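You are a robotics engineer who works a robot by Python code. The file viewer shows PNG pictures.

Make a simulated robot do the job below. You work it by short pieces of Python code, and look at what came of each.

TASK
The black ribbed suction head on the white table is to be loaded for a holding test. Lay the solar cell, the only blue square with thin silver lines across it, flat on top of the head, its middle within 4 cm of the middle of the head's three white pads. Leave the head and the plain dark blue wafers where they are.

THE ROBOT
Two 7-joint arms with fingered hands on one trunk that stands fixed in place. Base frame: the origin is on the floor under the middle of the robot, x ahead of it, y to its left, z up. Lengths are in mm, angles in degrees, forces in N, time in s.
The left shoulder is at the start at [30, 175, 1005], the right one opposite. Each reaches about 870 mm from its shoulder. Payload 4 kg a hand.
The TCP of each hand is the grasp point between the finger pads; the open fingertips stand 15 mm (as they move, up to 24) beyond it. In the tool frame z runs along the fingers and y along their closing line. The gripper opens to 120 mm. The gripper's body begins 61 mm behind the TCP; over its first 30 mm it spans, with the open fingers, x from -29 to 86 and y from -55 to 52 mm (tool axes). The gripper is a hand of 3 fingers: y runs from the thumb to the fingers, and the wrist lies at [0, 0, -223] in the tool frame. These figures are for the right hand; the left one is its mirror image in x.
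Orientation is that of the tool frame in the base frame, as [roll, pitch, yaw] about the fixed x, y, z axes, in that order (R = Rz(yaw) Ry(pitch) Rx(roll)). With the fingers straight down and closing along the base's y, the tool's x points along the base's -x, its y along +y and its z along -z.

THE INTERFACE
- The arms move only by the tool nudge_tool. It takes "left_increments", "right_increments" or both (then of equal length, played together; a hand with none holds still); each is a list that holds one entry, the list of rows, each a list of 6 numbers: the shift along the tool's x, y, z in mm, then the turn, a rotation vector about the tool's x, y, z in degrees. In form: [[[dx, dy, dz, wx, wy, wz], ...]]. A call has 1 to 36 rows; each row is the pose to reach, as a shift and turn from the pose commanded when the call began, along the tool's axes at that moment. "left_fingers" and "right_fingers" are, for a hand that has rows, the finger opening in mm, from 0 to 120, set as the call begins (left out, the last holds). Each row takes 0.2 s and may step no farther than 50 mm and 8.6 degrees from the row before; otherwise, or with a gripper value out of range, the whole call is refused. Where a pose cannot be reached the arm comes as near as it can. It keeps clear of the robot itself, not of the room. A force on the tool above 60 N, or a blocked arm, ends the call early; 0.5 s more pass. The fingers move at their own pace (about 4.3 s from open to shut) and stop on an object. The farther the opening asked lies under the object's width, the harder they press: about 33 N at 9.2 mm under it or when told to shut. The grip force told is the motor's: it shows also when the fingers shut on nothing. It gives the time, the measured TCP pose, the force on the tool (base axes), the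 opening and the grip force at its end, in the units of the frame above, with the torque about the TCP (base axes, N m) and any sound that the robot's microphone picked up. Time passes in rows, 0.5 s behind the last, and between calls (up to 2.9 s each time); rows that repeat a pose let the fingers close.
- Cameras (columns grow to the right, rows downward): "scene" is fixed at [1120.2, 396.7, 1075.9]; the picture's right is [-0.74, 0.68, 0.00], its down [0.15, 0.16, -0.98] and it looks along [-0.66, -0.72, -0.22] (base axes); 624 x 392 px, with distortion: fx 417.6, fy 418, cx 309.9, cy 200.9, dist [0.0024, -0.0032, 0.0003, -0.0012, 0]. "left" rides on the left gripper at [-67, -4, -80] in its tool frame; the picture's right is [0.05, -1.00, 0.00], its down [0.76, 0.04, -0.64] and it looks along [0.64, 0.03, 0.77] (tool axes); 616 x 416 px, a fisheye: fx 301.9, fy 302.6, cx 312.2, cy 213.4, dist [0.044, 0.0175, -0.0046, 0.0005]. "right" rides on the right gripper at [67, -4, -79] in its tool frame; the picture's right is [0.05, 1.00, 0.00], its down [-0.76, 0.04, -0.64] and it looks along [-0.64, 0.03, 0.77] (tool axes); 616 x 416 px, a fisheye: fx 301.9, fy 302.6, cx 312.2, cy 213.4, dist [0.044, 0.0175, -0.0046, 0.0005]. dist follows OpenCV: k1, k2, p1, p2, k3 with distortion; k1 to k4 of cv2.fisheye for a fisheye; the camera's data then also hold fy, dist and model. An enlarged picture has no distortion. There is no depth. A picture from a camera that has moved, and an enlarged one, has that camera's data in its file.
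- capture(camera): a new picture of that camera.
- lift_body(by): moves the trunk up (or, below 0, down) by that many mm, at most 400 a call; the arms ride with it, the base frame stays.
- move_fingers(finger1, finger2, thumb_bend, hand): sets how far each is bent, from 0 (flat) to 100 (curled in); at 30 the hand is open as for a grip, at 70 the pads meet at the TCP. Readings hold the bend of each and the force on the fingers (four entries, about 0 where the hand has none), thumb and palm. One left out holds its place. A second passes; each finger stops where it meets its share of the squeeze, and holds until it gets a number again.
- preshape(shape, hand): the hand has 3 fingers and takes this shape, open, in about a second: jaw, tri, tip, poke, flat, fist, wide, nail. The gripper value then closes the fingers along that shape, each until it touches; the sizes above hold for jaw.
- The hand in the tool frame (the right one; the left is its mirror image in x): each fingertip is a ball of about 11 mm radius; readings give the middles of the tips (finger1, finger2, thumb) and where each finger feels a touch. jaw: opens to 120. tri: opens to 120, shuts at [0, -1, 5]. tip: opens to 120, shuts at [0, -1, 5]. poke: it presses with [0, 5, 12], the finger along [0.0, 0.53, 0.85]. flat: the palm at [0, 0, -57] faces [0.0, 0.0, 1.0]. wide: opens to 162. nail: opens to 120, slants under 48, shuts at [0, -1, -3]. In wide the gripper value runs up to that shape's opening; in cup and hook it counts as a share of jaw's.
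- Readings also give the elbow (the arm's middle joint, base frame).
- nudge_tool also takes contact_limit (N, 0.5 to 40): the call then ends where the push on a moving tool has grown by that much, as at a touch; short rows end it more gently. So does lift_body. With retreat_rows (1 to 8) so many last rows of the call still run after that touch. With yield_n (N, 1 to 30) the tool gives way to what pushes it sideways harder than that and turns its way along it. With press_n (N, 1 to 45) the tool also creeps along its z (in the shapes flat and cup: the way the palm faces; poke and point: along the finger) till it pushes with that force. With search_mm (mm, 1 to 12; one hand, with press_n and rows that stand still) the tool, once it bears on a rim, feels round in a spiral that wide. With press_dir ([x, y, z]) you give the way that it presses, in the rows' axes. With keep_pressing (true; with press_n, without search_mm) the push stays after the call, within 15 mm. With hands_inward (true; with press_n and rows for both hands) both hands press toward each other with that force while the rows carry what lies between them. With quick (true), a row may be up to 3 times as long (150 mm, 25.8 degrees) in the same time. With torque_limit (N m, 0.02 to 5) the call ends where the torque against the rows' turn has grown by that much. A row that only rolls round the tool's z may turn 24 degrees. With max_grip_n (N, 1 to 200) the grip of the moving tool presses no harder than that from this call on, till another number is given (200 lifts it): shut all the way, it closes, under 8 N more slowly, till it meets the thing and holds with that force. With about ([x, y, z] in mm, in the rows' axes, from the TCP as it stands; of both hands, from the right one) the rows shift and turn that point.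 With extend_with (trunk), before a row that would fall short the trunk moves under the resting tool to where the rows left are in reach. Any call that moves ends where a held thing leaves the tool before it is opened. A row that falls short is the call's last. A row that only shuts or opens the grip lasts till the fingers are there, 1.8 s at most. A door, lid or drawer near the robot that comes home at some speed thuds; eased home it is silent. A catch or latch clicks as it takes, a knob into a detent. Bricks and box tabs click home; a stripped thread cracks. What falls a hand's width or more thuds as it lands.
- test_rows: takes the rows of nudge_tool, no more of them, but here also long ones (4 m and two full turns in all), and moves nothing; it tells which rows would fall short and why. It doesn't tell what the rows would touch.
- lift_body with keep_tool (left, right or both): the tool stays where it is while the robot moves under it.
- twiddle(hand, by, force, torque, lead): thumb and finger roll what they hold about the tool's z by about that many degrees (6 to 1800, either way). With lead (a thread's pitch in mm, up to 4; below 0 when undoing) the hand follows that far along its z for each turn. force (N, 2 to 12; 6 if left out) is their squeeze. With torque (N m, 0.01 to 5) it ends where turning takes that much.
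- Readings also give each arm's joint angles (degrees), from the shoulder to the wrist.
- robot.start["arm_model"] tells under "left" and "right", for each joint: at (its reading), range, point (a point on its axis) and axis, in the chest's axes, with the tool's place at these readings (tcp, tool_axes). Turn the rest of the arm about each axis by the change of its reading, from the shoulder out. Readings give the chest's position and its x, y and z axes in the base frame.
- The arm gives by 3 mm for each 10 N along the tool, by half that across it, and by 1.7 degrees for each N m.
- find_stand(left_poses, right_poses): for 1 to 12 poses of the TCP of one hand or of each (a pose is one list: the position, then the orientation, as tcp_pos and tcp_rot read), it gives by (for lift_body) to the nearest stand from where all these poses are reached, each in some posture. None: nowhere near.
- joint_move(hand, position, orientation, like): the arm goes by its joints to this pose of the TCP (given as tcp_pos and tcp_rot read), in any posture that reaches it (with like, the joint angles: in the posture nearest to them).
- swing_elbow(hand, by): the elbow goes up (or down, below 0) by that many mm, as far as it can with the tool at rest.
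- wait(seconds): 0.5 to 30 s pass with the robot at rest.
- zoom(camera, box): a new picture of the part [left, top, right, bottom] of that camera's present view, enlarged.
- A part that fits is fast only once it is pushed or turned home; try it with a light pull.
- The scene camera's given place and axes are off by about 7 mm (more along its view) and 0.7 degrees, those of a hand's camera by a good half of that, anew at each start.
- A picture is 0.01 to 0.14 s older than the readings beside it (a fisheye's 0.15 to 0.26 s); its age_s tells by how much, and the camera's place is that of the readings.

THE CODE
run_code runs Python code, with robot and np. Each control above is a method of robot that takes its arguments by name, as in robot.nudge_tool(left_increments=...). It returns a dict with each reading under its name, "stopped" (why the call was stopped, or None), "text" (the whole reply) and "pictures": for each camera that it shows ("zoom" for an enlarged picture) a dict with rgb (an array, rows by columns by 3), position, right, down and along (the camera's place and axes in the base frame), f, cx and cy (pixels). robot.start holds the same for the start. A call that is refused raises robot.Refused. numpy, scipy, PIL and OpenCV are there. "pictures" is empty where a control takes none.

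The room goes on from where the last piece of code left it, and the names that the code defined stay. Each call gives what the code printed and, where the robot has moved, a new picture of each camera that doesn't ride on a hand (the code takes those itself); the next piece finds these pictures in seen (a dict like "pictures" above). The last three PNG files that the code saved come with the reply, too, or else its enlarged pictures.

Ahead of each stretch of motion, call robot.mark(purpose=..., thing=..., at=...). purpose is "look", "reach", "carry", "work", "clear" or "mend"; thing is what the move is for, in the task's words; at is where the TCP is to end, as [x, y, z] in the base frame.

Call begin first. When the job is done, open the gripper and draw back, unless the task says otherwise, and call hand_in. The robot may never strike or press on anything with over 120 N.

Request:
begin()

```text
The code runs in /workdir/runs/start0.
time: 0.0
left_tcp_pos: [504.1, 86.8, 1108.6]
left_tcp_rot: [179.9, 0.0, 179.9]
left_contact_force: [-0.1, -0.5, 0.2]
left_torque: [0.0, 0.01, 0.03]
left_gripper_width: 119.7
left_finger_force: 0.1
left_shape: jaw
left_bend: [30.0, 30.0, 30.0]
left_finger forces: [0.0, 0.1, 0.0, 0.1, 0.1, 0.0]
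left_fingertips: [[-15.1, 71.1, 4.9], [15.0, 71.2, 5.3], [0.2, -72.6, 3.1]]
left_joint angles: [-28.3, 31.4, -10.3, 63.6, -13.6, 92.1, 109.5]
left_elbow: [213.1, 180.1, 1284.7]
right_tcp_pos: [502.6, -358.2, 1087.6]
right_tcp_rot: [180.0, 0.0, 179.9]
right_contact_force: [-0.3, -0.5, 0.8]
right_torque: [-0.03, 0.01, 0.02]
right_gripper_width: 120.1
right_finger_force: 0.1
right_shape: jaw
right_bend: [30.0, 30.0, 30.0]
right_finger forces: [0.0, 0.0, 0.0, 0.1, 0.1, 0.1]
right_fingertips: [[14.7, 69.5, 4.8], [-14.8, 70.5, 4.9], [0.2, -71.9, 3.2]]
right_joint angles: [5.1, 25.2, -5.1, 59.6, -17.6, 91.7, -100.7]
right_elbow: [200.7, -290.6, 1266.1]
trunk travel left (down, up): [-66.0, 474.0]
chest position: [0.5, 0.9, 1005.1]
chest axes: [[1.0, -0.0002, -0.0004], [0.0002, 1.0, 0.0], [0.0004, 0.0, 1.0]]
at 0 s; pictures: scene
```

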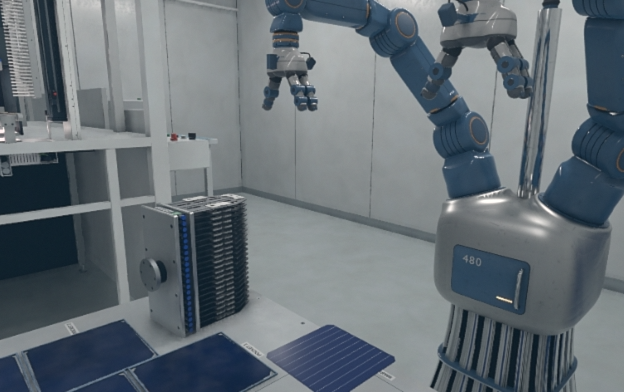

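```python
from PIL import Image
import cv2
print(robot.start.keys())
print(robot.start['arm_model'])
sc=robot.start['pictures']['scene']
print({k:v for k,v in sc.items() if k!='rgb'})
L=robot.capture(camera='left'); R=robot.capture(camera='right')
print(L['text'])
pl=L['pictures']['left']; pr=R['pictures']['right']
print({k:v for k,v in pl.items() if k!='rgb'})
print({k:v for k,v in pr.items() if k!='rgb'})
def save(p,name,s=2):
    im=Image.fromarray(np.asarray(p['rgb']).astype(np.uint8)); im=im.resize((int(im.width*s),int(im.height*s)),Image.BICUBIC); im.save(name)
save(sc,'scene.png');save(pl,'l0.png');save(pr,'r0.png')
```

```text
dict_keys(['stopped', 'text', 'time', 'left_tcp_pos', 'left_tcp_rot', 'left_contact_force', 'left_torque', 'left_gripper_width', 'left_finger_force', 'left_shape', 'left_bend', 'left_finger forces', 'left_fingertips', 'left_joint angles', 'left_elbow', 'right_tcp_pos', 'right_tcp_rot', 'right_contact_force', 'right_torque', 'right_gripper_width', 'right_finger_force', 'right_shape', 'right_bend', 'right_finger forces', 'right_fingertips', 'right_joint angles', 'right_elbow', 'trunk travel left (down, up)', 'chest position', 'chest axes', 'pictures', 'arm_model'])
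{'left': {'at': [-28.34, 31.42, -10.28, 63.63, -13.56, 92.05, 109.53], 'range': [[-129.0, 129.0], [-84.0, 118.0], [-147.0, 147.0], [2.0, 147.0], [-164.0, 164.0], [-115.0, 115.0], [-172.0, 172.0]], 'point': [[29.7, 120.2, -150.1], [29.6, 175.0, 0.2], [75.4, 181.0, 88.7], [211.8, 180.5, 280.9], [306.0, 156.1, 319.5], [502.8, 86.3, 327.2], [502.8, 86.2, 257.2]], 'axis': [[-0.0004, 0.3429, 0.9394], [0.4749, 0.8268, -0.3016], [-0.4585, -0.0601, -0.8867], [0.3332, 0.9133, -0.2342], [-0.9418, 0.3342, -0.0366], [0.3344, 0.9424, 0.0002], [-0.0008, 0.0001, 1.0]], 'slides': [False, False, False, False, False, False, False], 'tcp': [503.0, 86.2, 104.6], 'tool_axes': [[-1.0, 0.0001, -0.0008], [0.0001, 1.0, -0.0001], [0.0008, -0.0001, -1.0]]}, 'right': {'at': [5.08, 25.23, -5.08, 59.63, -17.62, 91.67, -100.66], 'range': [[-129.0, 129.0], [-84.0, 118.0], [-147.0, 147.0], [2.0, 147.0], [-164.0, 164.0], [-115.0, 115.0], [-172.0, 172.0]], 'point': [[29.7, -120.1, -150.1], [29.6, -175.0, 0.2], [72.0, -209.5, 83.8], [202.8, -290.4, 262.4], [296.4, -319.2, 299.6], [501.5, -357.9, 305.8], [501.6, -357.9, 235.8]], 'axis': [[0.0004, 0.3429, -0.9394], [0.0884, 0.9357, 0.3416], [0.4242, -0.3456, 0.837], [0.1678, 0.9383, 0.3024], [0.9823, -0.1852, 0.0296], [0.1853, 0.9827, -0.0003], [0.0005, -0.0004, -1.0]], 'slides': [False, False, False, False, False, False, False], 'tcp': [501.7, -357.9, 83.2], 'tool_axes': [[-1.0, 0.0004, -0.0005], [0.0004, 1.0, -0.0004], [0.0005, -0.0004, -1.0]]}}
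{'position': array([1120.2,  396.7, 1075.9]), 'right': array([-0.7355,  0.6775,  0.    ]), 'down': array([ 0.1482,  0.1609, -0.9758]), 'along': array([-0.6611, -0.7177, -0.2187]), 'f': 417.6, 'cx': 309.9, 'cy': 200.9, 'fy': 418.0, 'dist': array([ 0.0024, -0.0032,  0.0003, -0.0012,  0.    ]), 'model': 'radial', 'age_s': 0.129}
taken
{'position': array([ 570.8,   82. , 1188.6]), 'right': array([-0.0549, -0.9985, -0.0016]), 'down': array([-0.7647,  0.041 ,  0.6431]), 'along': array([-0.642 ,  0.0365, -0.7658]), 'f': 301.9, 'cx': 312.2, 'cy': 213.4, 'fy': 302.6, 'dist': array([ 0.044 ,  0.0175, -0.0046,  0.0005]), 'model': 'fisheye', 'age_s': 0.223}
{'position': array([ 436.4, -361.8, 1165.3]), 'right': array([-5.340e-02,  9.986e-01, -5.000e-04]), 'down': array([0.7657, 0.0413, 0.6419]), 'along': array([ 0.641 ,  0.034 , -0.7668]), 'f': 301.9, 'cx': 312.2, 'cy': 213.4, 'fy': 302.6, 'dist': array([ 0.044 ,  0.0175, -0.0046,  0.0005]), 'model': 'fisheye', 'age_s': 0.21}
at 0 s; pictures: scene.png, l0.png, r0.png
```

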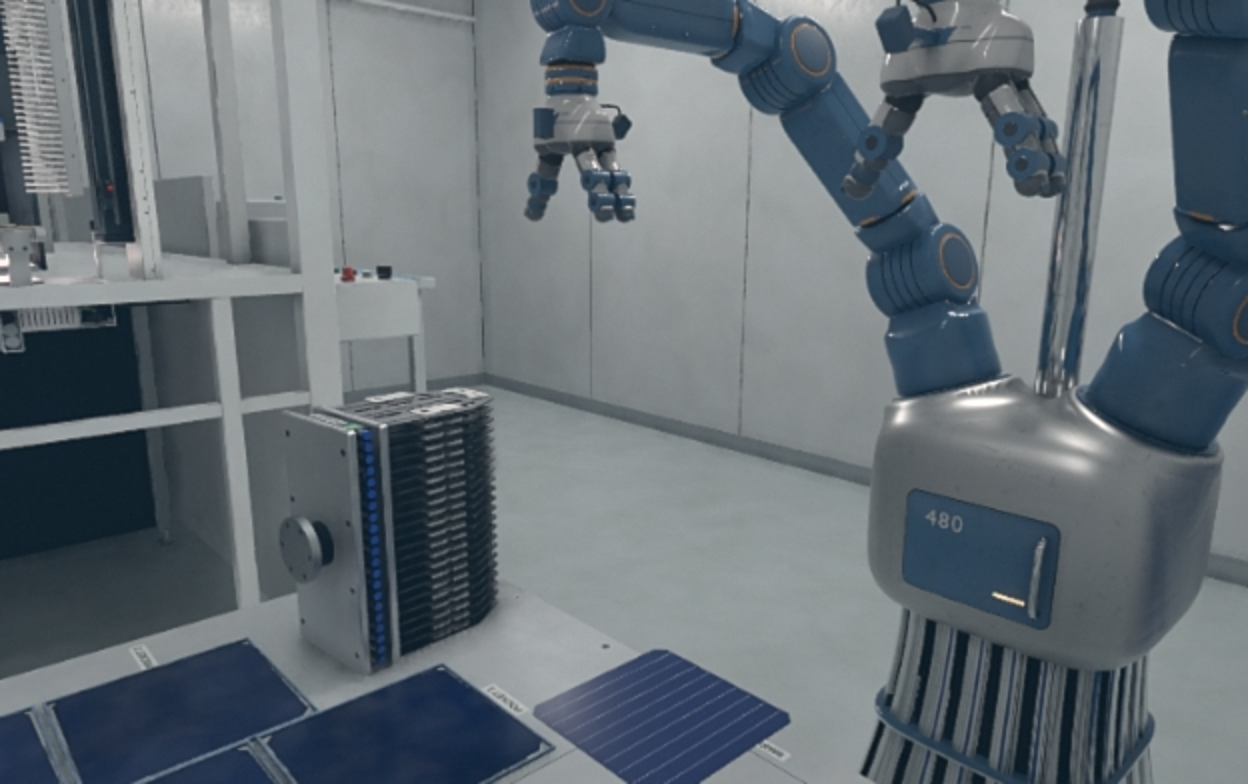

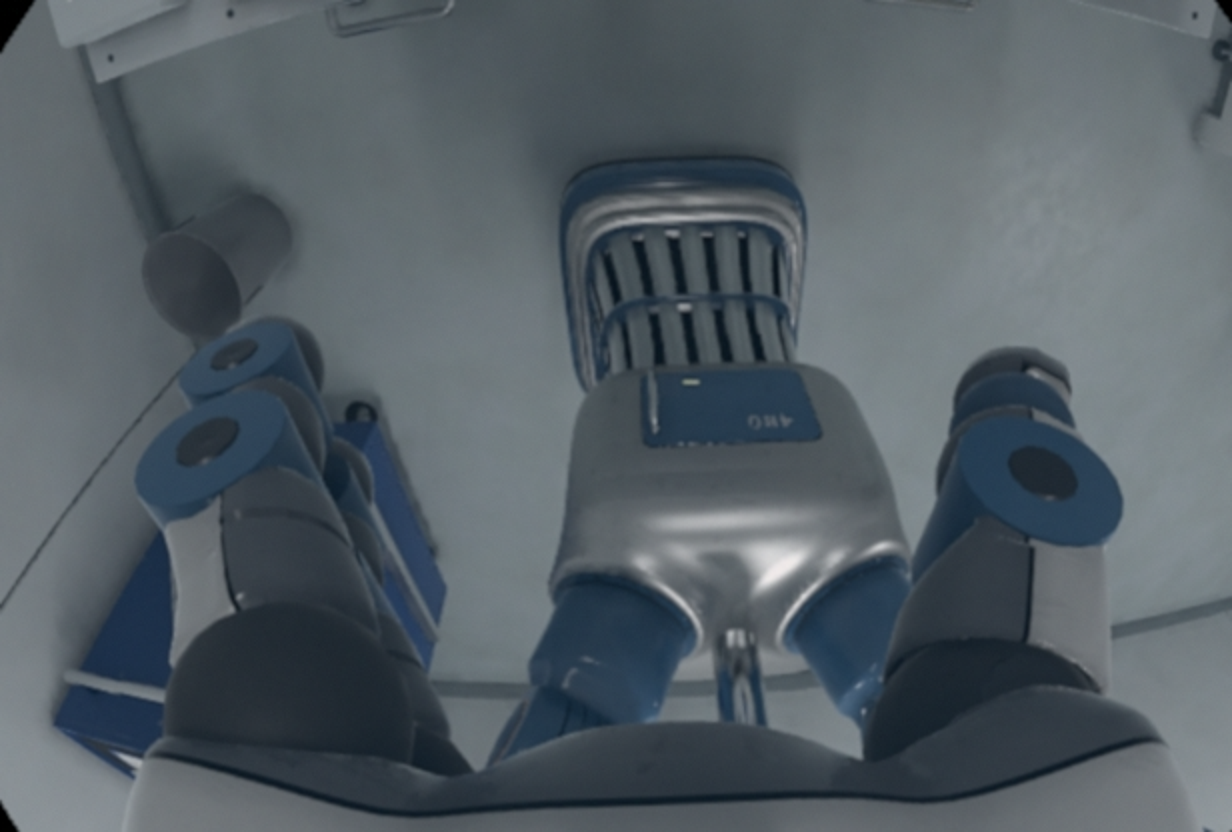

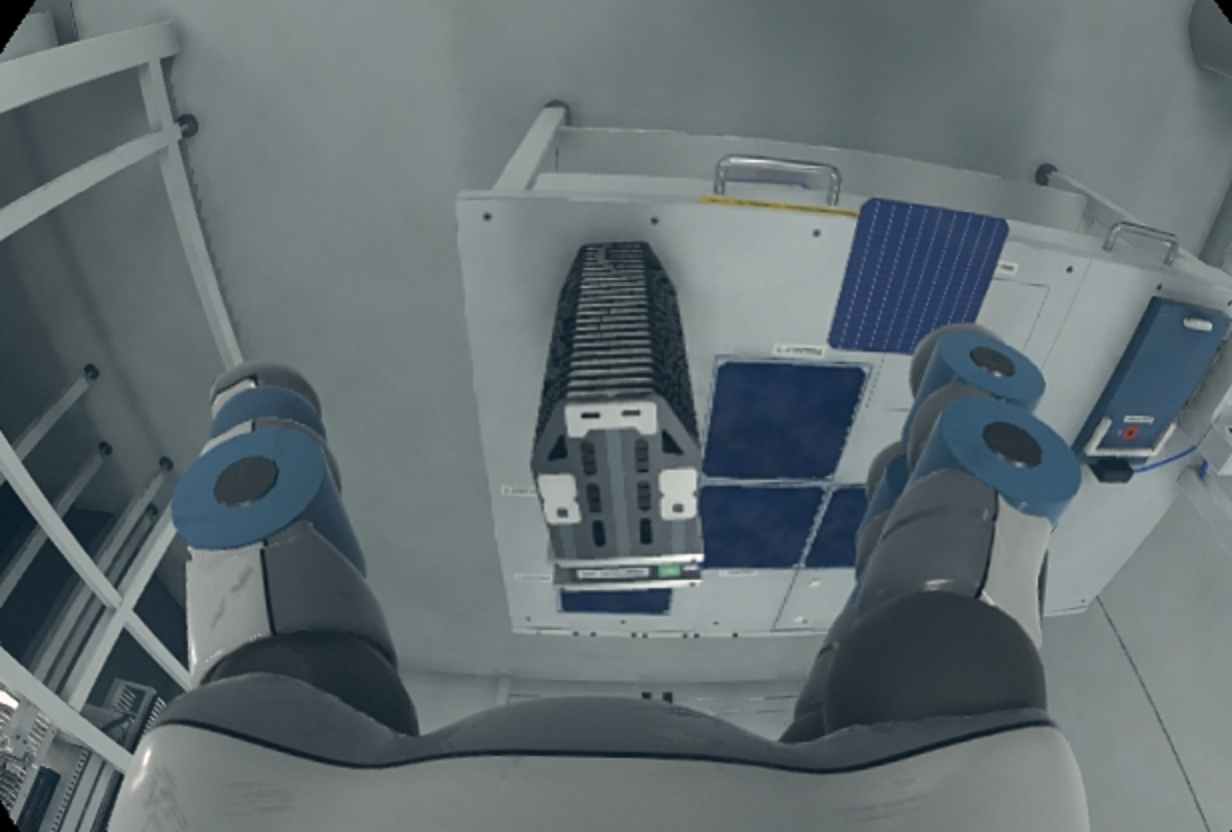

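```python
def zoom(cam,box,name=None):
    z=robot.zoom(camera=cam,box=box)['pictures']['zoom']
    print({k:v for k,v in z.items() if k!='rgb'}, z['rgb'].shape)
    if name: save(z,name,1.5)
    return z
zs_cell=zoom('scene',[255,290,415,392],'a.png')
zr_cell=zoom('right',[390,80,530,195],'b.png')
zs_head=zoom('scene',[130,170,270,260],'c.png')
```

```text
{'position': array([1120.2,  396.7, 1075.9]), 'right': array([-0.7355,  0.6775,  0.    ]), 'down': array([ 0.1482,  0.1609, -0.9758]), 'along': array([-0.6611, -0.7177, -0.2187]), 'f': 1590.9, 'cx': 216.0, 'cy': -338.9, 'age_s': 0.129} (388, 624, 3)
{'position': array([ 436.4, -361.8, 1165.3]), 'right': array([-5.340e-02,  9.986e-01, -5.000e-04]), 'down': array([0.7657, 0.0413, 0.6419]), 'along': array([ 0.641 ,  0.034 , -0.7668]), 'f': 956.1, 'cx': -251.8, 'cy': 602.6, 'age_s': 0.21} (616, 616, 3)
{'position': array([1120.2,  396.7, 1075.9]), 'right': array([-0.7355,  0.6775,  0.    ]), 'down': array([ 0.1482,  0.1609, -0.9758]), 'along': array([-0.6611, -0.7177, -0.2187]), 'f': 1805.4, 'cx': 786.3, 'cy': 133.3, 'age_s': 0.129} (388, 624, 3)
at 0 s; pictures: a.png, b.png, c.png
```

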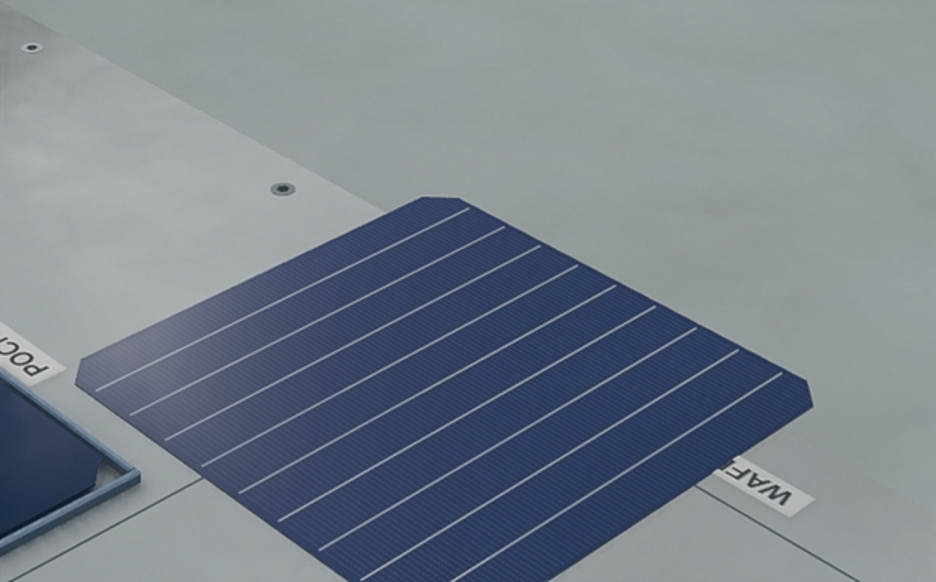

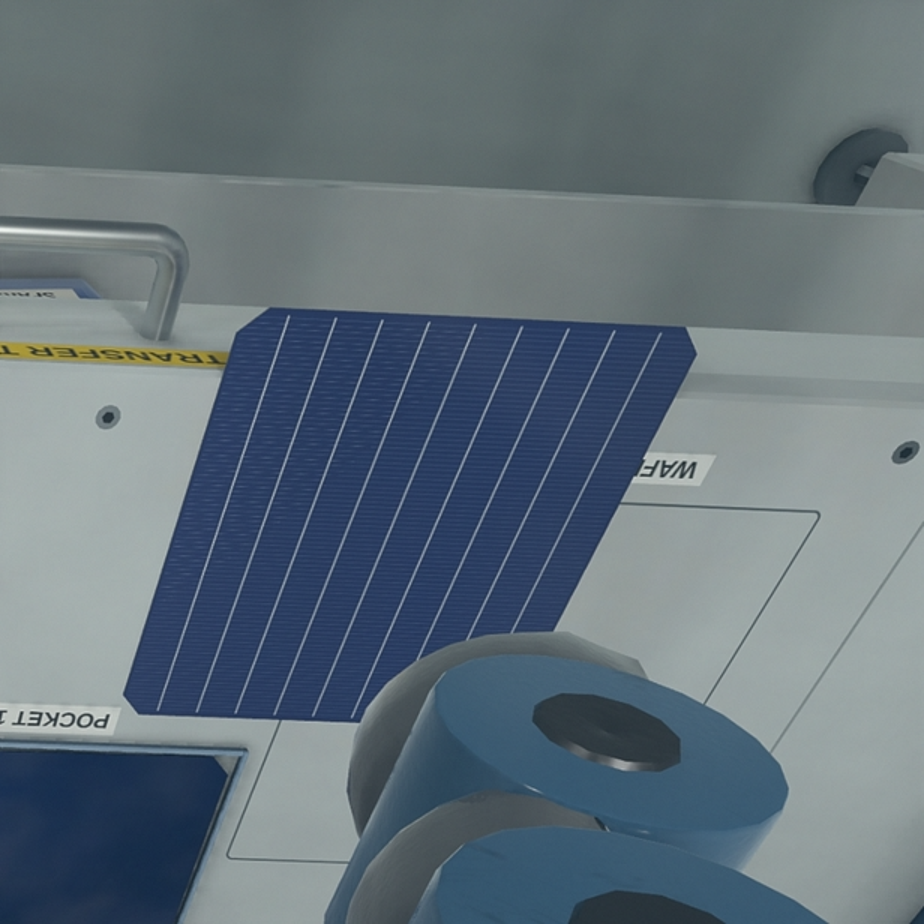

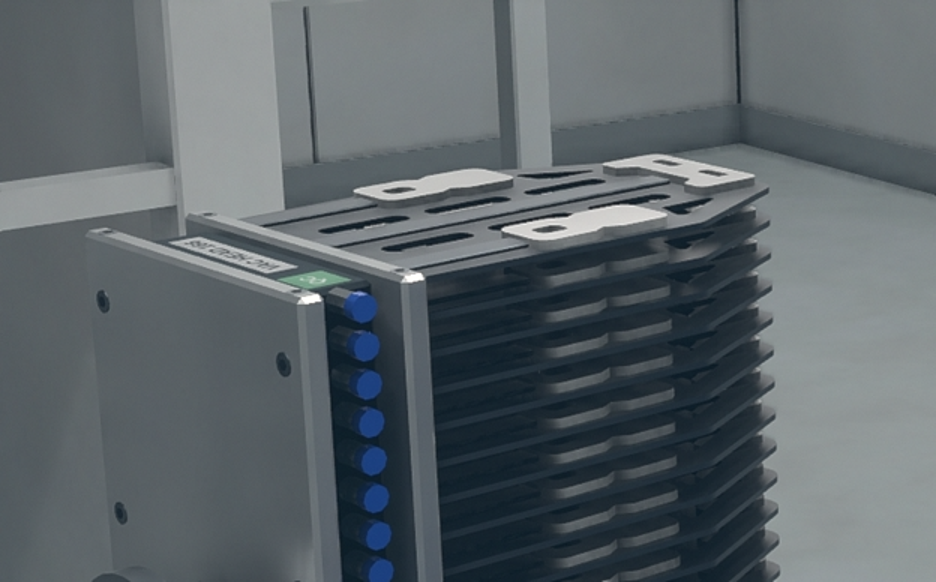

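```python
zr_head=zoom('right',[250,185,370,305],'a.png')
zr_edge=zoom('right',[330,60,460,140],'b.png')
zl_edge=zoom('left',[150,0,500,60],'c.png')
```

```text
{'position': array([ 436.4, -361.8, 1165.3]), 'right': array([-5.340e-02,  9.986e-01, -5.000e-04]), 'down': array([0.7657, 0.0413, 0.6419]), 'along': array([ 0.641 ,  0.034 , -0.7668]), 'f': 1490.6, 'cx': 319.5, 'cy': 144.0, 'age_s': 0.21} (616, 616, 3)
{'position': array([ 436.4, -361.8, 1165.3]), 'right': array([-5.340e-02,  9.986e-01, -5.000e-04]), 'down': array([0.7657, 0.0413, 0.6419]), 'along': array([ 0.641 ,  0.034 , -0.7668]), 'f': 1205.2, 'cx': -72.3, 'cy': 812.9, 'age_s': 0.21} (616, 616, 3)
{'position': array([ 570.8,   82. , 1188.6]), 'right': array([-0.0549, -0.9985, -0.0016]), 'down': array([-0.7647,  0.041 ,  0.6431]), 'along': array([-0.642 ,  0.0365, -0.7658]), 'f': 403.4, 'cx': 279.7, 'cy': 608.9, 'age_s': 0.223} (616, 616, 3)
at 0 s; pictures: a.png, b.png, c.png
```

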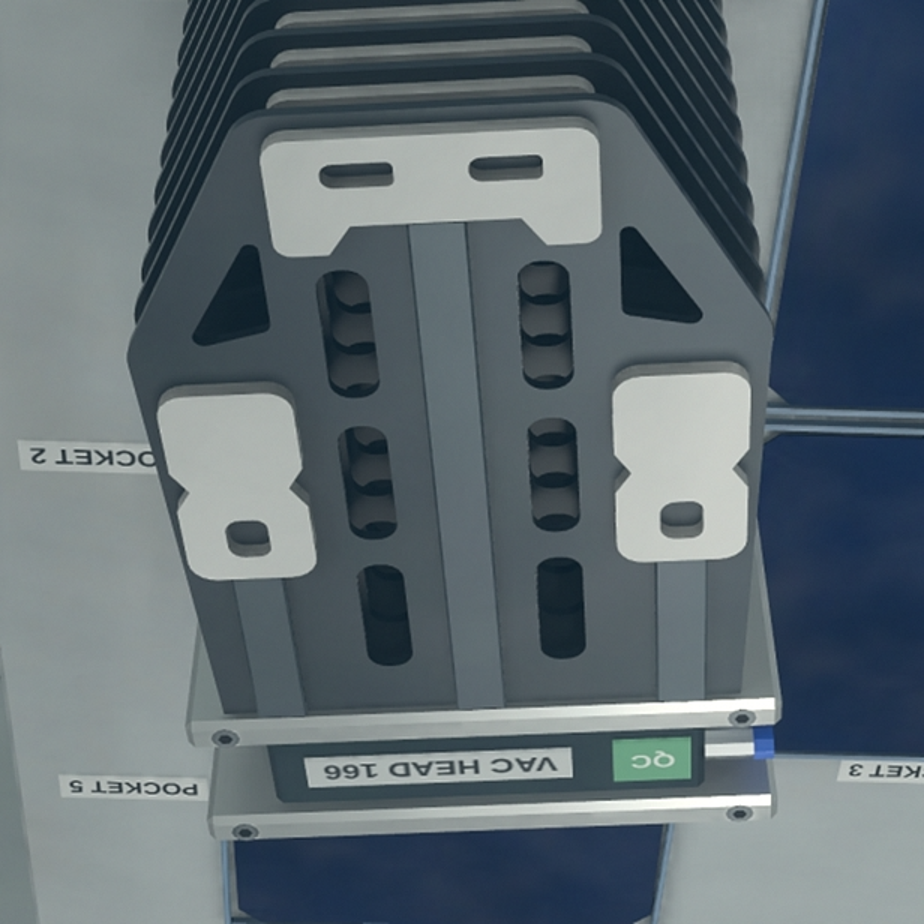

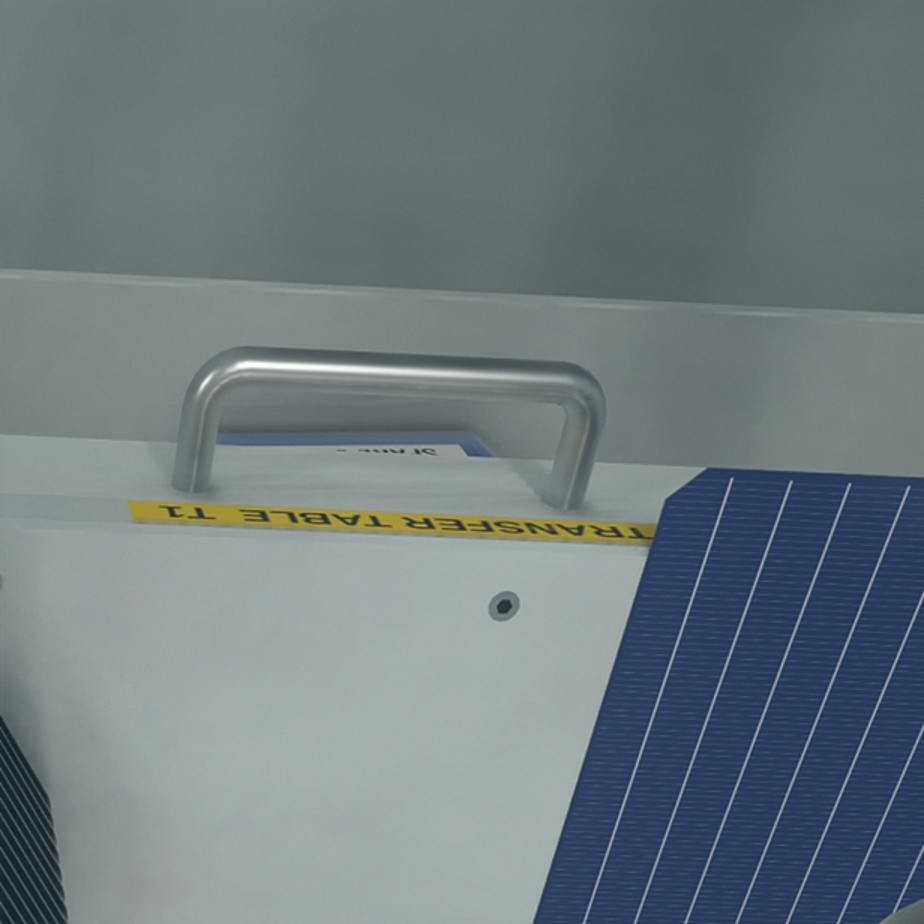

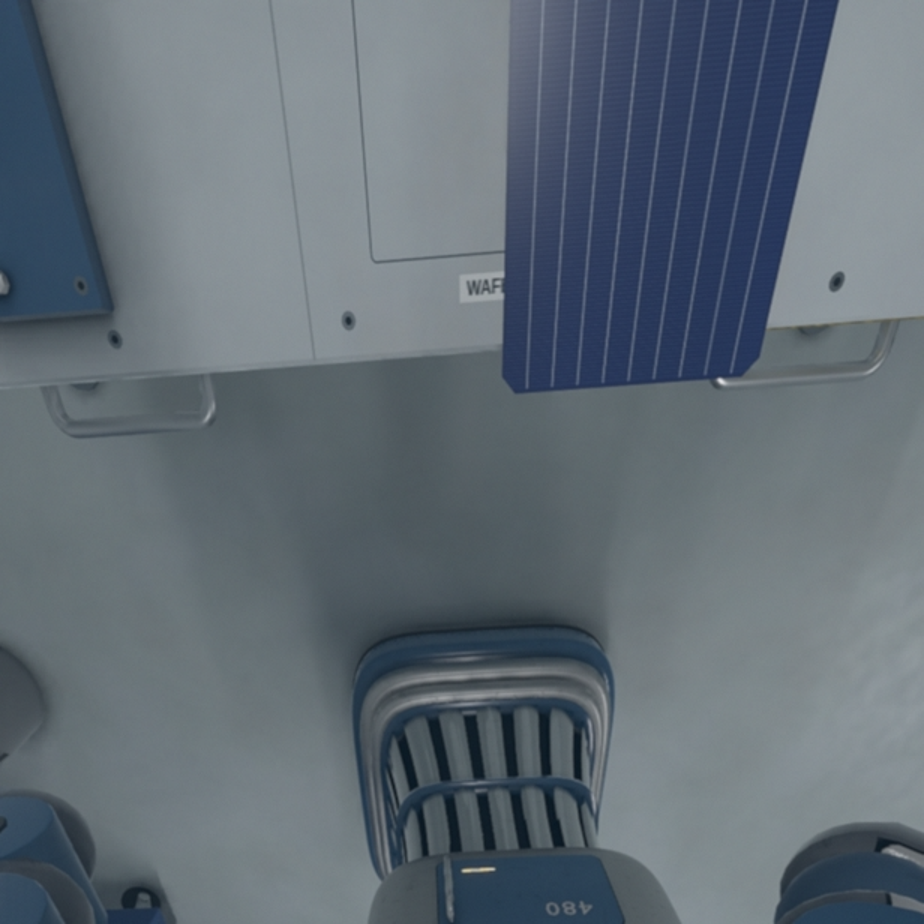

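```python
def ray(p,u,v,s=1.5):
    u=(u+.5)/s-.5; v=(v+.5)/s-.5
    f=p['f']; fy=p.get('fy',f)
    K=np.array([[f,0,p['cx']],[0,fy,p['cy']],[0,0,1.]])
    if p.get('model')=='fisheye':
        x,y=cv2.fisheye.undistortPoints(np.array([[[u,v]]],float),K,np.array(p['dist'],float))[0,0]
    elif p.get('model')=='radial':
        x,y=cv2.undistortPoints(np.array([[[u,v]]],float),K,np.array(p['dist'],float))[0,0]
    else: x=(u-p['cx'])/f; y=(v-p['cy'])/fy
    d=x*p['right']+y*p['down']+p['along']
    return np.array(p['position'],float), d/np.linalg.norm(d)
def tri(*rs):
    A=np.zeros((3,3));b=np.zeros(3)
    for o,d in rs:
        M=np.eye(3)-np.outer(d,d);A+=M;b+=M@o
    P=np.linalg.solve(A,b)
    return P.round(1),[round(float(np.linalg.norm(np.cross(P-o,d))),1) for o,d in rs]
def onz(r,z):
    o,d=r; return (o+d*(z-o[2])/d[2]).round(1)
np.set_printoptions(suppress=True,precision=3)
pts={
'screwR':[(zs_cell,283,189),(zr_cell,108,417),(zl_edge,837,281)],
'screwL':[(zr_cell,906,452),(zl_edge,348,320)],
'nearR_side':[(zs_cell,422,197),(zr_cell,237,331),(zl_edge,760,358)],
'nearR_front':[(zs_cell,460,198),(zr_cell,271,308),(zl_edge,742,376)],
'nearL_front':[(zs_cell,807,381),(zr_cell,686,327),(zl_edge,515,393)],
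'nearL_side':[(zs_cell,813,406),(zr_cell,697,354),(zl_edge,502,377)],
'farR_side':[(zs_cell,80,360),(zr_cell,123,695)],
'farR_back':[(zs_cell,75,384),(zr_cell,137,714)],
'label':[(zs_cell,815,499),(zr_cell,715,456),(zl_edge,459,303)],
'holeL':[(zs_head,551,229),(zr_head,682,520)],
'holeR':[(zs_head,401,189),(zr_head,248,538)],
'slotL':[(zs_head,713,172),(zr_head,506,168)],
'slotR':[(zs_head,668,163),(zr_head,356,175)],
'boltL':[(zs_head,404,270),(zr_head,742,718)],
'boltR':[(zs_head,207,214),(zr_head,225,738)],
'bolt2L':[(zs_head,301,293),(zr_head,739,813)],
'bolt2R':[(zs_head,108,231),(zr_head,245,832)],
}
for k,v in pts.items():
    rs=[ray(*a) for a in v]
    print(k,*tri(*rs), *( ['| S-R',*tri(rs[0],rs[1]),'| R-L',*tri(rs[1],rs[2])] if len(rs)==3 else []))
```

```text
screwR [ 618.  -174.8  656.8] [3.6, 6.0, 3.0] | S-R [ 620.2 -174.   657. ] [4.6, 4.6] | R-L [ 619.1 -176.2  657.5] [4.4, 4.4]
screwL [619.1 124.9 650.5] [4.3, 4.3]
nearR_side [ 585.8 -138.3  656.4] [3.4, 6.1, 3.5] | S-R [ 588.4 -137.3  656.5] [4.5, 4.5] | R-L [ 586.6 -139.8  657.7] [4.6, 4.6]
nearR_front [ 577.4 -128.9  656.7] [4.0, 6.4, 3.3] | S-R [ 579.9 -127.8  656.7] [4.9, 4.9] | R-L [ 578.4 -130.6  657.7] [4.7, 4.7]
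nearL_front [577.1  18.5 654.9] [3.0, 6.0, 3.4] | S-R [579.7  18.9 655.3] [4.3, 4.3] | R-L [578.2  17.4 654. ] [4.6, 4.6]
nearL_side [585.9  27.3 654.7] [2.8, 6.1, 3.7] | S-R [588.6  27.7 655.2] [4.2, 4.2] | R-L [586.8  26.3 653.8] [4.8, 4.8]
farR_side [ 734.6 -137.6  657.7] [3.7, 3.7]
farR_back [ 743.3 -129.   657.4] [3.9, 3.9]
label [621.9  54.4 654.4] [2.7, 6.2, 3.7] | S-R [624.2  54.2 655.1] [4.3, 4.3] | R-L [623.2  54.1 651.9] [4.8, 4.8]
holeL [ 728.5 -308.5  893.3] [3.3, 3.3]
holeR [ 736.7 -385.8  894.2] [2.9, 2.9]
slotL [ 649.4 -344.1  893.6] [3.9, 3.9]
slotR [ 651.8 -367.3  893.6] [4.0, 4.0]
boltL [ 784.3 -290.9  893.4] [2.9, 2.9]
boltR [ 796.4 -391.6  894. ] [2.0, 2.0]
bolt2L [ 815.9 -287.5  893. ] [2.7, 2.7]
bolt2R [ 827.5 -388.3  894.1] [1.8, 1.8]
at 0 s; pictures: none, as the robot has not moved
```

```python
z=656
for u,v in [(502,350),(768,328),(314,360),(515,393),(742,376),(837,281),(348,320)]: print('L',u,v,onz(ray(zl_edge,u,v),z))
for u,v in [(383,210),(200,113),(460,198),(807,381),(283,189)]: print('S',u,v,onz(ray(zs_cell,u,v),z))
for u,v in [(226,371),(675,397),(271,308),(686,327),(108,417),(906,452)]: print('R',u,v,onz(ray(zr_cell,u,v),z))
print('handle', tri(ray(zr_edge,580,385),ray(zl_edge,718,380)), tri(ray(zr_edge,215,370),ray(zl_edge,874,368)))
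zl2=zoom('left',[330,0,450,25],'a.png')
zr2=zoom('right',[470,80,560,150],'b.png')
zs2=zoom('scene',[240,20,340,125],'c.png')
```

```text
L 502 350 [595.3  28.4 656. ]
L 768 328 [ 596.3 -139.5  656. ]
L 314 360 [597.2 150.3 656. ]
L 515 393 [573.7  19.1 656. ]
L 742 376 [ 574.  -129.6  656. ]
L 837 281 [ 615.1 -175.1  656. ]
L 348 320 [614.5 125.8 656. ]
S 383 210 [ 600.1 -138.2  656. ]
S 200 113 [ 601.2 -235.   656. ]
S 460 198 [ 574.8 -125.9  656. ]
S 807 381 [576.   21.2 656. ]
S 283 189 [ 615.8 -172.1  656. ]
R 226 371 [ 605.5 -139.6  656. ]
R 675 397 [606.   23.6 656. ]
R 271 308 [ 583.5 -131.1  656. ]
R 686 327 [582.   14.6 656. ]
R 108 417 [ 624.  -176.7  656. ]
R 906 452 [621.2 118.6 656. ]
handle (array([ 578. , -143.6,  581.7]), [5.1, 5.1]) (array([ 578.5, -255.6,  586.1]), [5.2, 5.2])
{'position': array([ 570.8,   82. , 1188.6]), 'right': array([-0.055, -0.999, -0.002]), 'down': array([-0.765,  0.041,  0.643]), 'along': array([-0.642,  0.036, -0.766]), 'f': 1218.0, 'cx': -81.3, 'cy': 1273.5, 'age_s': 0.223} (616, 616, 3)
{'position': array([ 436.4, -361.8, 1165.3]), 'right': array([-0.053,  0.999, -0.001]), 'down': array([0.766, 0.041, 0.642]), 'along': array([ 0.641,  0.034, -0.767]), 'f': 1189.7, 'cx': -684.2, 'cy': 794.1, 'age_s': 0.21} (616, 616, 3)
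{'position': array([1120.2,  396.7, 1075.9]), 'right': array([-0.736,  0.677,  0.   ]), 'down': array([ 0.148,  0.161, -0.976]), 'along': array([-0.661, -0.718, -0.219]), 'f': 1545.6, 'cx': 385.3, 'cy': 668.9, 'age_s': 0.129} (388, 624, 3)
at 0 s; pictures: a.png, b.png, c.png
```

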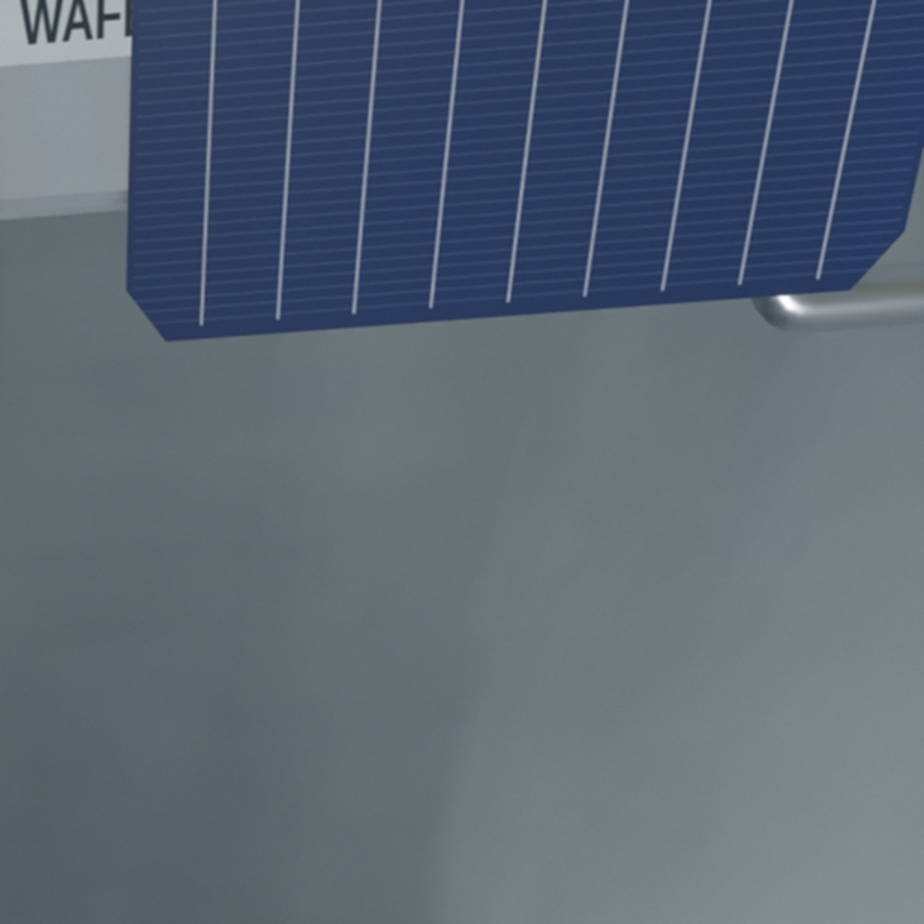

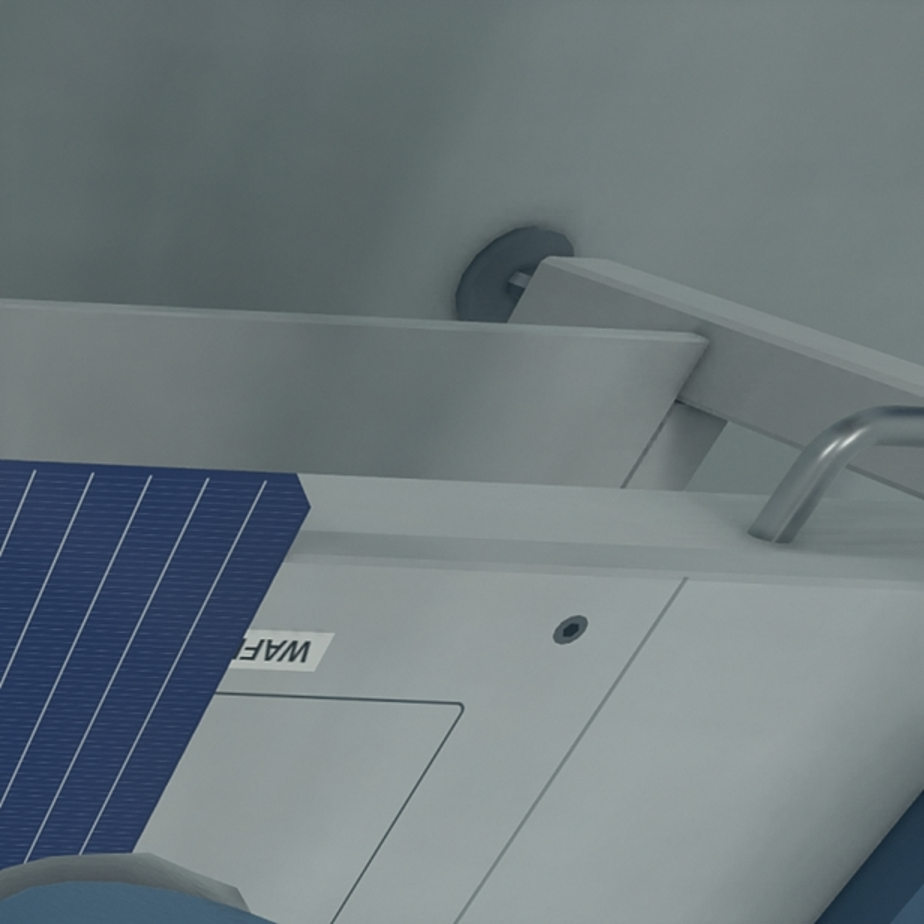

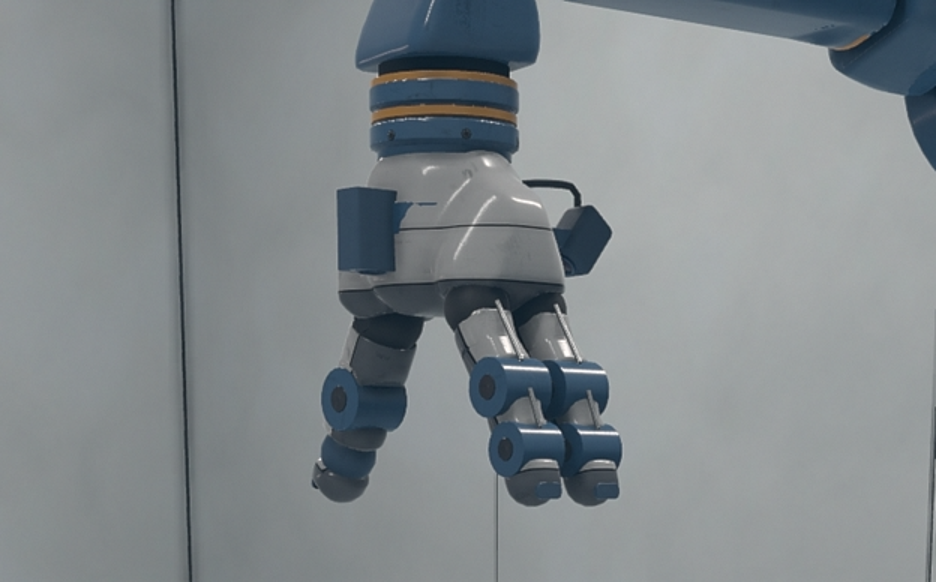

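```python
from scipy.spatial.transform import Rotation as Rot, Slerp
def RM(rpy): return Rot.from_euler('xyz',rpy,degrees=True).as_matrix()
def RPY(M): return Rot.from_matrix(M).as_euler('xyz',degrees=True)
def ori(pitch,yaw=0,roll=0):
    B=np.array([[0,-1,0],[0,0,-1],[1,0,0.]]).T  # columns x,y,z
    return Rot.from_euler('z',yaw,degrees=True).as_matrix()@Rot.from_euler('x',roll,degrees=True).as_matrix()@Rot.from_euler('y',pitch,degrees=True).as_matrix()@B
print(ori(12.5))
def rows_from(p0,R0,poses):
    return [[*(R0.T@(np.array(p)-p0)),*Rot.from_matrix(R0.T@Rm).as_rotvec(degrees=True)] for p,Rm in poses]
def ease(n):
    t=np.arange(1,n+1)/n; return 0.5-0.5*np.cos(np.pi*t)
def line(p0,R0,p1,R1,n):
    sl=Slerp([0,1],Rot.from_matrix([R0,R1]))
    return [(np.array(p0)+(np.array(p1)-p0)*s,sl(min(s,1)).as_matrix()) for s in ease(n)]
def fl(rows): return [[[float(x) for x in r] for r in rows]]
st=robot.start
p0=np.array(st['right_tcp_pos']);R0=RM(st['right_tcp_rot'])
pre=np.array([525,-55,675.]);Rg=ori(12.5)
poses=line(p0,R0,pre,Rg,24)
rows=rows_from(p0,R0,poses+[([578,-55,657],Rg),([560,-55,720],Rg),([520,-120,900],Rg),([560,-300,935],ori(12.5,5)),([608,-360,895],ori(12.5,6))])
print(np.abs(np.linalg.norm(np.diff(np.array(rows)[:24,3:],axis=0),axis=1)).max())
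print(robot.test_rows(right_increments=fl(rows))['text'])
am=st['arm_model']['right']
def fk(q,chest=np.array([0.5,0.9,1005.1])):
    T=np.eye(4);P=[]
    for i in range(7):
        a=np.array(am['axis'][i]);a=a/np.linalg.norm(a);p=np.array(am['point'][i])
        P.append((T@np.r_[p,1])[:3]+chest)
        M=Rot.from_rotvec(a*np.radians(q[i]-am['at'][i])).as_matrix()
        Ti=np.eye(4);Ti[:3,:3]=M;Ti[:3,3]=p-M@p;T=T@Ti
    return (T@np.r_[am['tcp'],1])[:3]+chest,T[:3,:3]@np.array(am['tool_axes']).T,P
from scipy.optimize import least_squares
def ik(p,Rm,q0):
    def f(q):
        a,b,_=fk(q);return np.r_[a-p,5*Rot.from_matrix(b.T@Rm).as_rotvec(degrees=True),0.05*(q-q0)]
    r=np.array(am['range']);s=least_squares(f,q0,bounds=(r[:,0],r[:,1]));return s.x,np.linalg.norm(s.fun[:6])
q=np.array(am['at'])
for i,(p,Rm) in enumerate(poses+[([578,-55,657],Rg),([560,-55,720],Rg),([520,-120,900],Rg),([560,-300,935],ori(12.5,5)),([608,-360,895],ori(12.5,6))]):
    q,e=ik(np.array(p),Rm,q)
    if i%3==2 or i>23: print(i,q.round(0),round(e,1),fk(q)[2][3].round(0),fk(q)[2][5].round(0))
```

```text
[[ 0.    -0.216  0.976]
 [-1.     0.     0.   ]
 [ 0.    -0.976 -0.216]]
7.3833078130891145
every row is in reach
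right fingertips at the last pose, as now bent (base frame): [[599.0, -376.0, 825.0], [596.0, -346.0, 825.0], [626.0, -358.0, 965.0]]
2 [   4.   22.   -5.   68.  -20.   84. -100.] 0.0 [ 190. -287. 1277.] [ 494. -338. 1294.]
5 [ -0.  17.  -4.  88. -29.  66. -96.] 0.0 [ 164. -281. 1293.] [ 469. -283. 1245.]
8 [ -7.  16.  -6. 110. -51.  43. -80.] 0.0 [ 158. -268. 1300.] [ 428. -211. 1160.]
11 [ -13.   26.   -7.  126. -107.   36.  -30.] 0.1 [ 204. -237. 1284.] [ 380. -143. 1048.]
14 [ -11.   46.   -3.  131. -143.   61.   -4.] 0.0 [ 291. -197. 1213.] [341. -95. 925.]
17 [ -14.   68.   -7.  125. -156.   81.   -1.] 0.0 [ 343. -138. 1119.] [318. -69. 819.]
20 [ -16.   81.  -10.  117. -162.   90.   -3.] 0.0 [ 353.  -99. 1051.] [309. -58. 748.]
23 [ -17.   86.  -11.  113. -163.   92.   -4.] 0.0 [ 352.  -87. 1028.] [308. -55. 723.]
24 [ -16.   88.  -14.  101. -164.   83.   -4.] 0.0 [ 353.  -88. 1013.] [361. -55. 705.]
25 [ -19.   78.  -13.  114. -163.   85.   -5.] 0.0 [ 347.  -90. 1076.] [343. -55. 768.]
26 [ -33.   44.  -25.  140. -164.   75.   -4.] 10.9 [ 251. -133. 1253.] [ 302. -107.  949.]
27 [  85.   73.   86.  128. -164.   40. -105.] 0.3 [  94. -502.  986.] [ 344. -319.  984.]
28 [  83.   76.   82.  111. -164.   24. -111.] 0.0 [ 106. -498.  965.] [ 392. -383.  943.]
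at 0 s; pictures: scene
```

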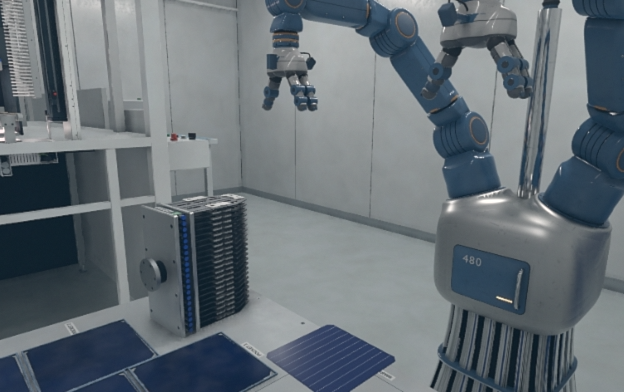

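```python
def ik1(p,Rm,q0,q1):
    def f(x):
        a,b,_=fk(np.r_[q1,x]);return np.r_[a-p,5*Rot.from_matrix(b.T@Rm).as_rotvec(degrees=True)]
    s=least_squares(f,q0[1:]);return np.r_[q1,s.x],np.linalg.norm(s.fun)
for p,Rm in [([578,-55,657],Rg),([540,-90,820],Rg),([545,-220,925],ori(12.5,3)),([608,-360,895],ori(12.5,6))]:
    print(p)
    q=np.array([-16,80,-14,110,-164,83,-4.])
    for q1 in range(-20,91,15):
        q,e=ik1(np.array(p),Rm,q,q1);print('  ',q.round(0),round(e,1),fk(q)[2][3].round(0))
```

```text
[578, -55, 657]
   [ -20.   89.  -18.  101. -161.   81.   -0.] 0.0 [ 347.  -67. 1014.]
   [  -5.   86.   -3.  101. -172.   85.  -16.] 0.0 [ 363. -144. 1002.]
   [  10.   87.   11.  101. -183.   86.  -32.] 0.0 [ 360. -215.  970.]
   [  25.   92.   25.  101. -194.   83.  -49.] 0.0 [ 337. -277.  920.]
   [  40.  102.   40.  101. -205.   77.  -67.] 0.0 [ 290. -318.  852.]
   [  55.  117.   53.  101. -216.   66.  -87.] 0.0 [ 219. -322.  771.]
   [  70.  137.   66.  101. -222.   49. -111.] 0.0 [ 135. -266.  701.]
   [  85.  159.   73.  101. -220.   33. -139.] 0.0 [  74. -167.  674.]
[540, -90, 820]
   [ -20.   58.  -14.  131. -166.   83.   -7.] 0.0 [ 316. -134. 1174.]
   [  -5.   57.    1.  131. -170.   86.  -20.] 0.0 [ 327. -201. 1157.]
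   [  10.   59.   16.  131. -174.   88.  -34.] 0.0 [ 330. -263. 1125.]
   [  25.   65.   31.  131. -180.   88.  -49.] 0.0 [ 323. -322. 1073.]
   [  40.   76.   47.  131. -186.   87.  -69.] 0.0 [ 299. -373.  991.]
   [  55.   97.   62.  131. -195.   82.  -96.] 0.0 [ 244. -389.  864.]
   [  70.  134.   77.  131. -201.   69. -137.] 0.0 [ 143. -286.  711.]
   [  85.  182.   90.  131. -192.   53. -193.] 2.3 [ 65. -45. 698.]
[545, -220, 925]
   [ -20.   34.  -37.  136. -195.   67.    3.] 0.0 [ 234. -215. 1268.]
   [  -5.   30.  -19.  136. -193.   64.   -8.] 0.0 [ 224. -263. 1263.]
   [  10.   28.   -3.  136. -192.   62.  -16.] 0.0 [ 216. -301. 1253.]
   [  25.   29.   14.  136. -190.   61.  -25.] 0.0 [ 208. -337. 1238.]
   [  40.   32.   31.  136. -188.   60.  -35.] 0.0 [ 198. -374. 1215.]
   [  55.   40.   49.  136. -185.   58.  -49.] 0.0 [ 185. -419. 1173.]
   [  70.   59.   70.  136. -177.   58.  -77.] 0.0 [ 162. -476. 1064.]
   [  85.   98.   90.  139. -166.   54. -126.] 36.1 [  95. -463.  850.]
[608, -360, 895]
   [ -20.   72.  -78.  111. -206.   84.   53.] 0.0 [ 341. -136. 1123.]
   [  -5.   46.  -48.  111. -219.   68.   26.] 0.0 [ 289. -251. 1203.]
   [  10.   39.  -27.  111. -222.   59.   15.] 0.0 [ 257. -309. 1212.]
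   [  25.   36.   -8.  111. -223.   52.    6.] 0.0 [ 231. -352. 1206.]
   [  40.   36.   11.  111. -223.   45.   -3.] 0.0 [ 207. -390. 1191.]
   [  55.   40.   31.  111. -220.   38.  -15.] 0.0 [ 181. -427. 1165.]
   [  70.   49.   52.  111. -212.   29.  -37.] 0.0 [ 148. -469. 1113.]
   [  85.   87.   90.  112. -150.   28. -135.] 7.3 [  95. -488.  908.]
at 0 s; pictures: none, as the robot has not moved
```

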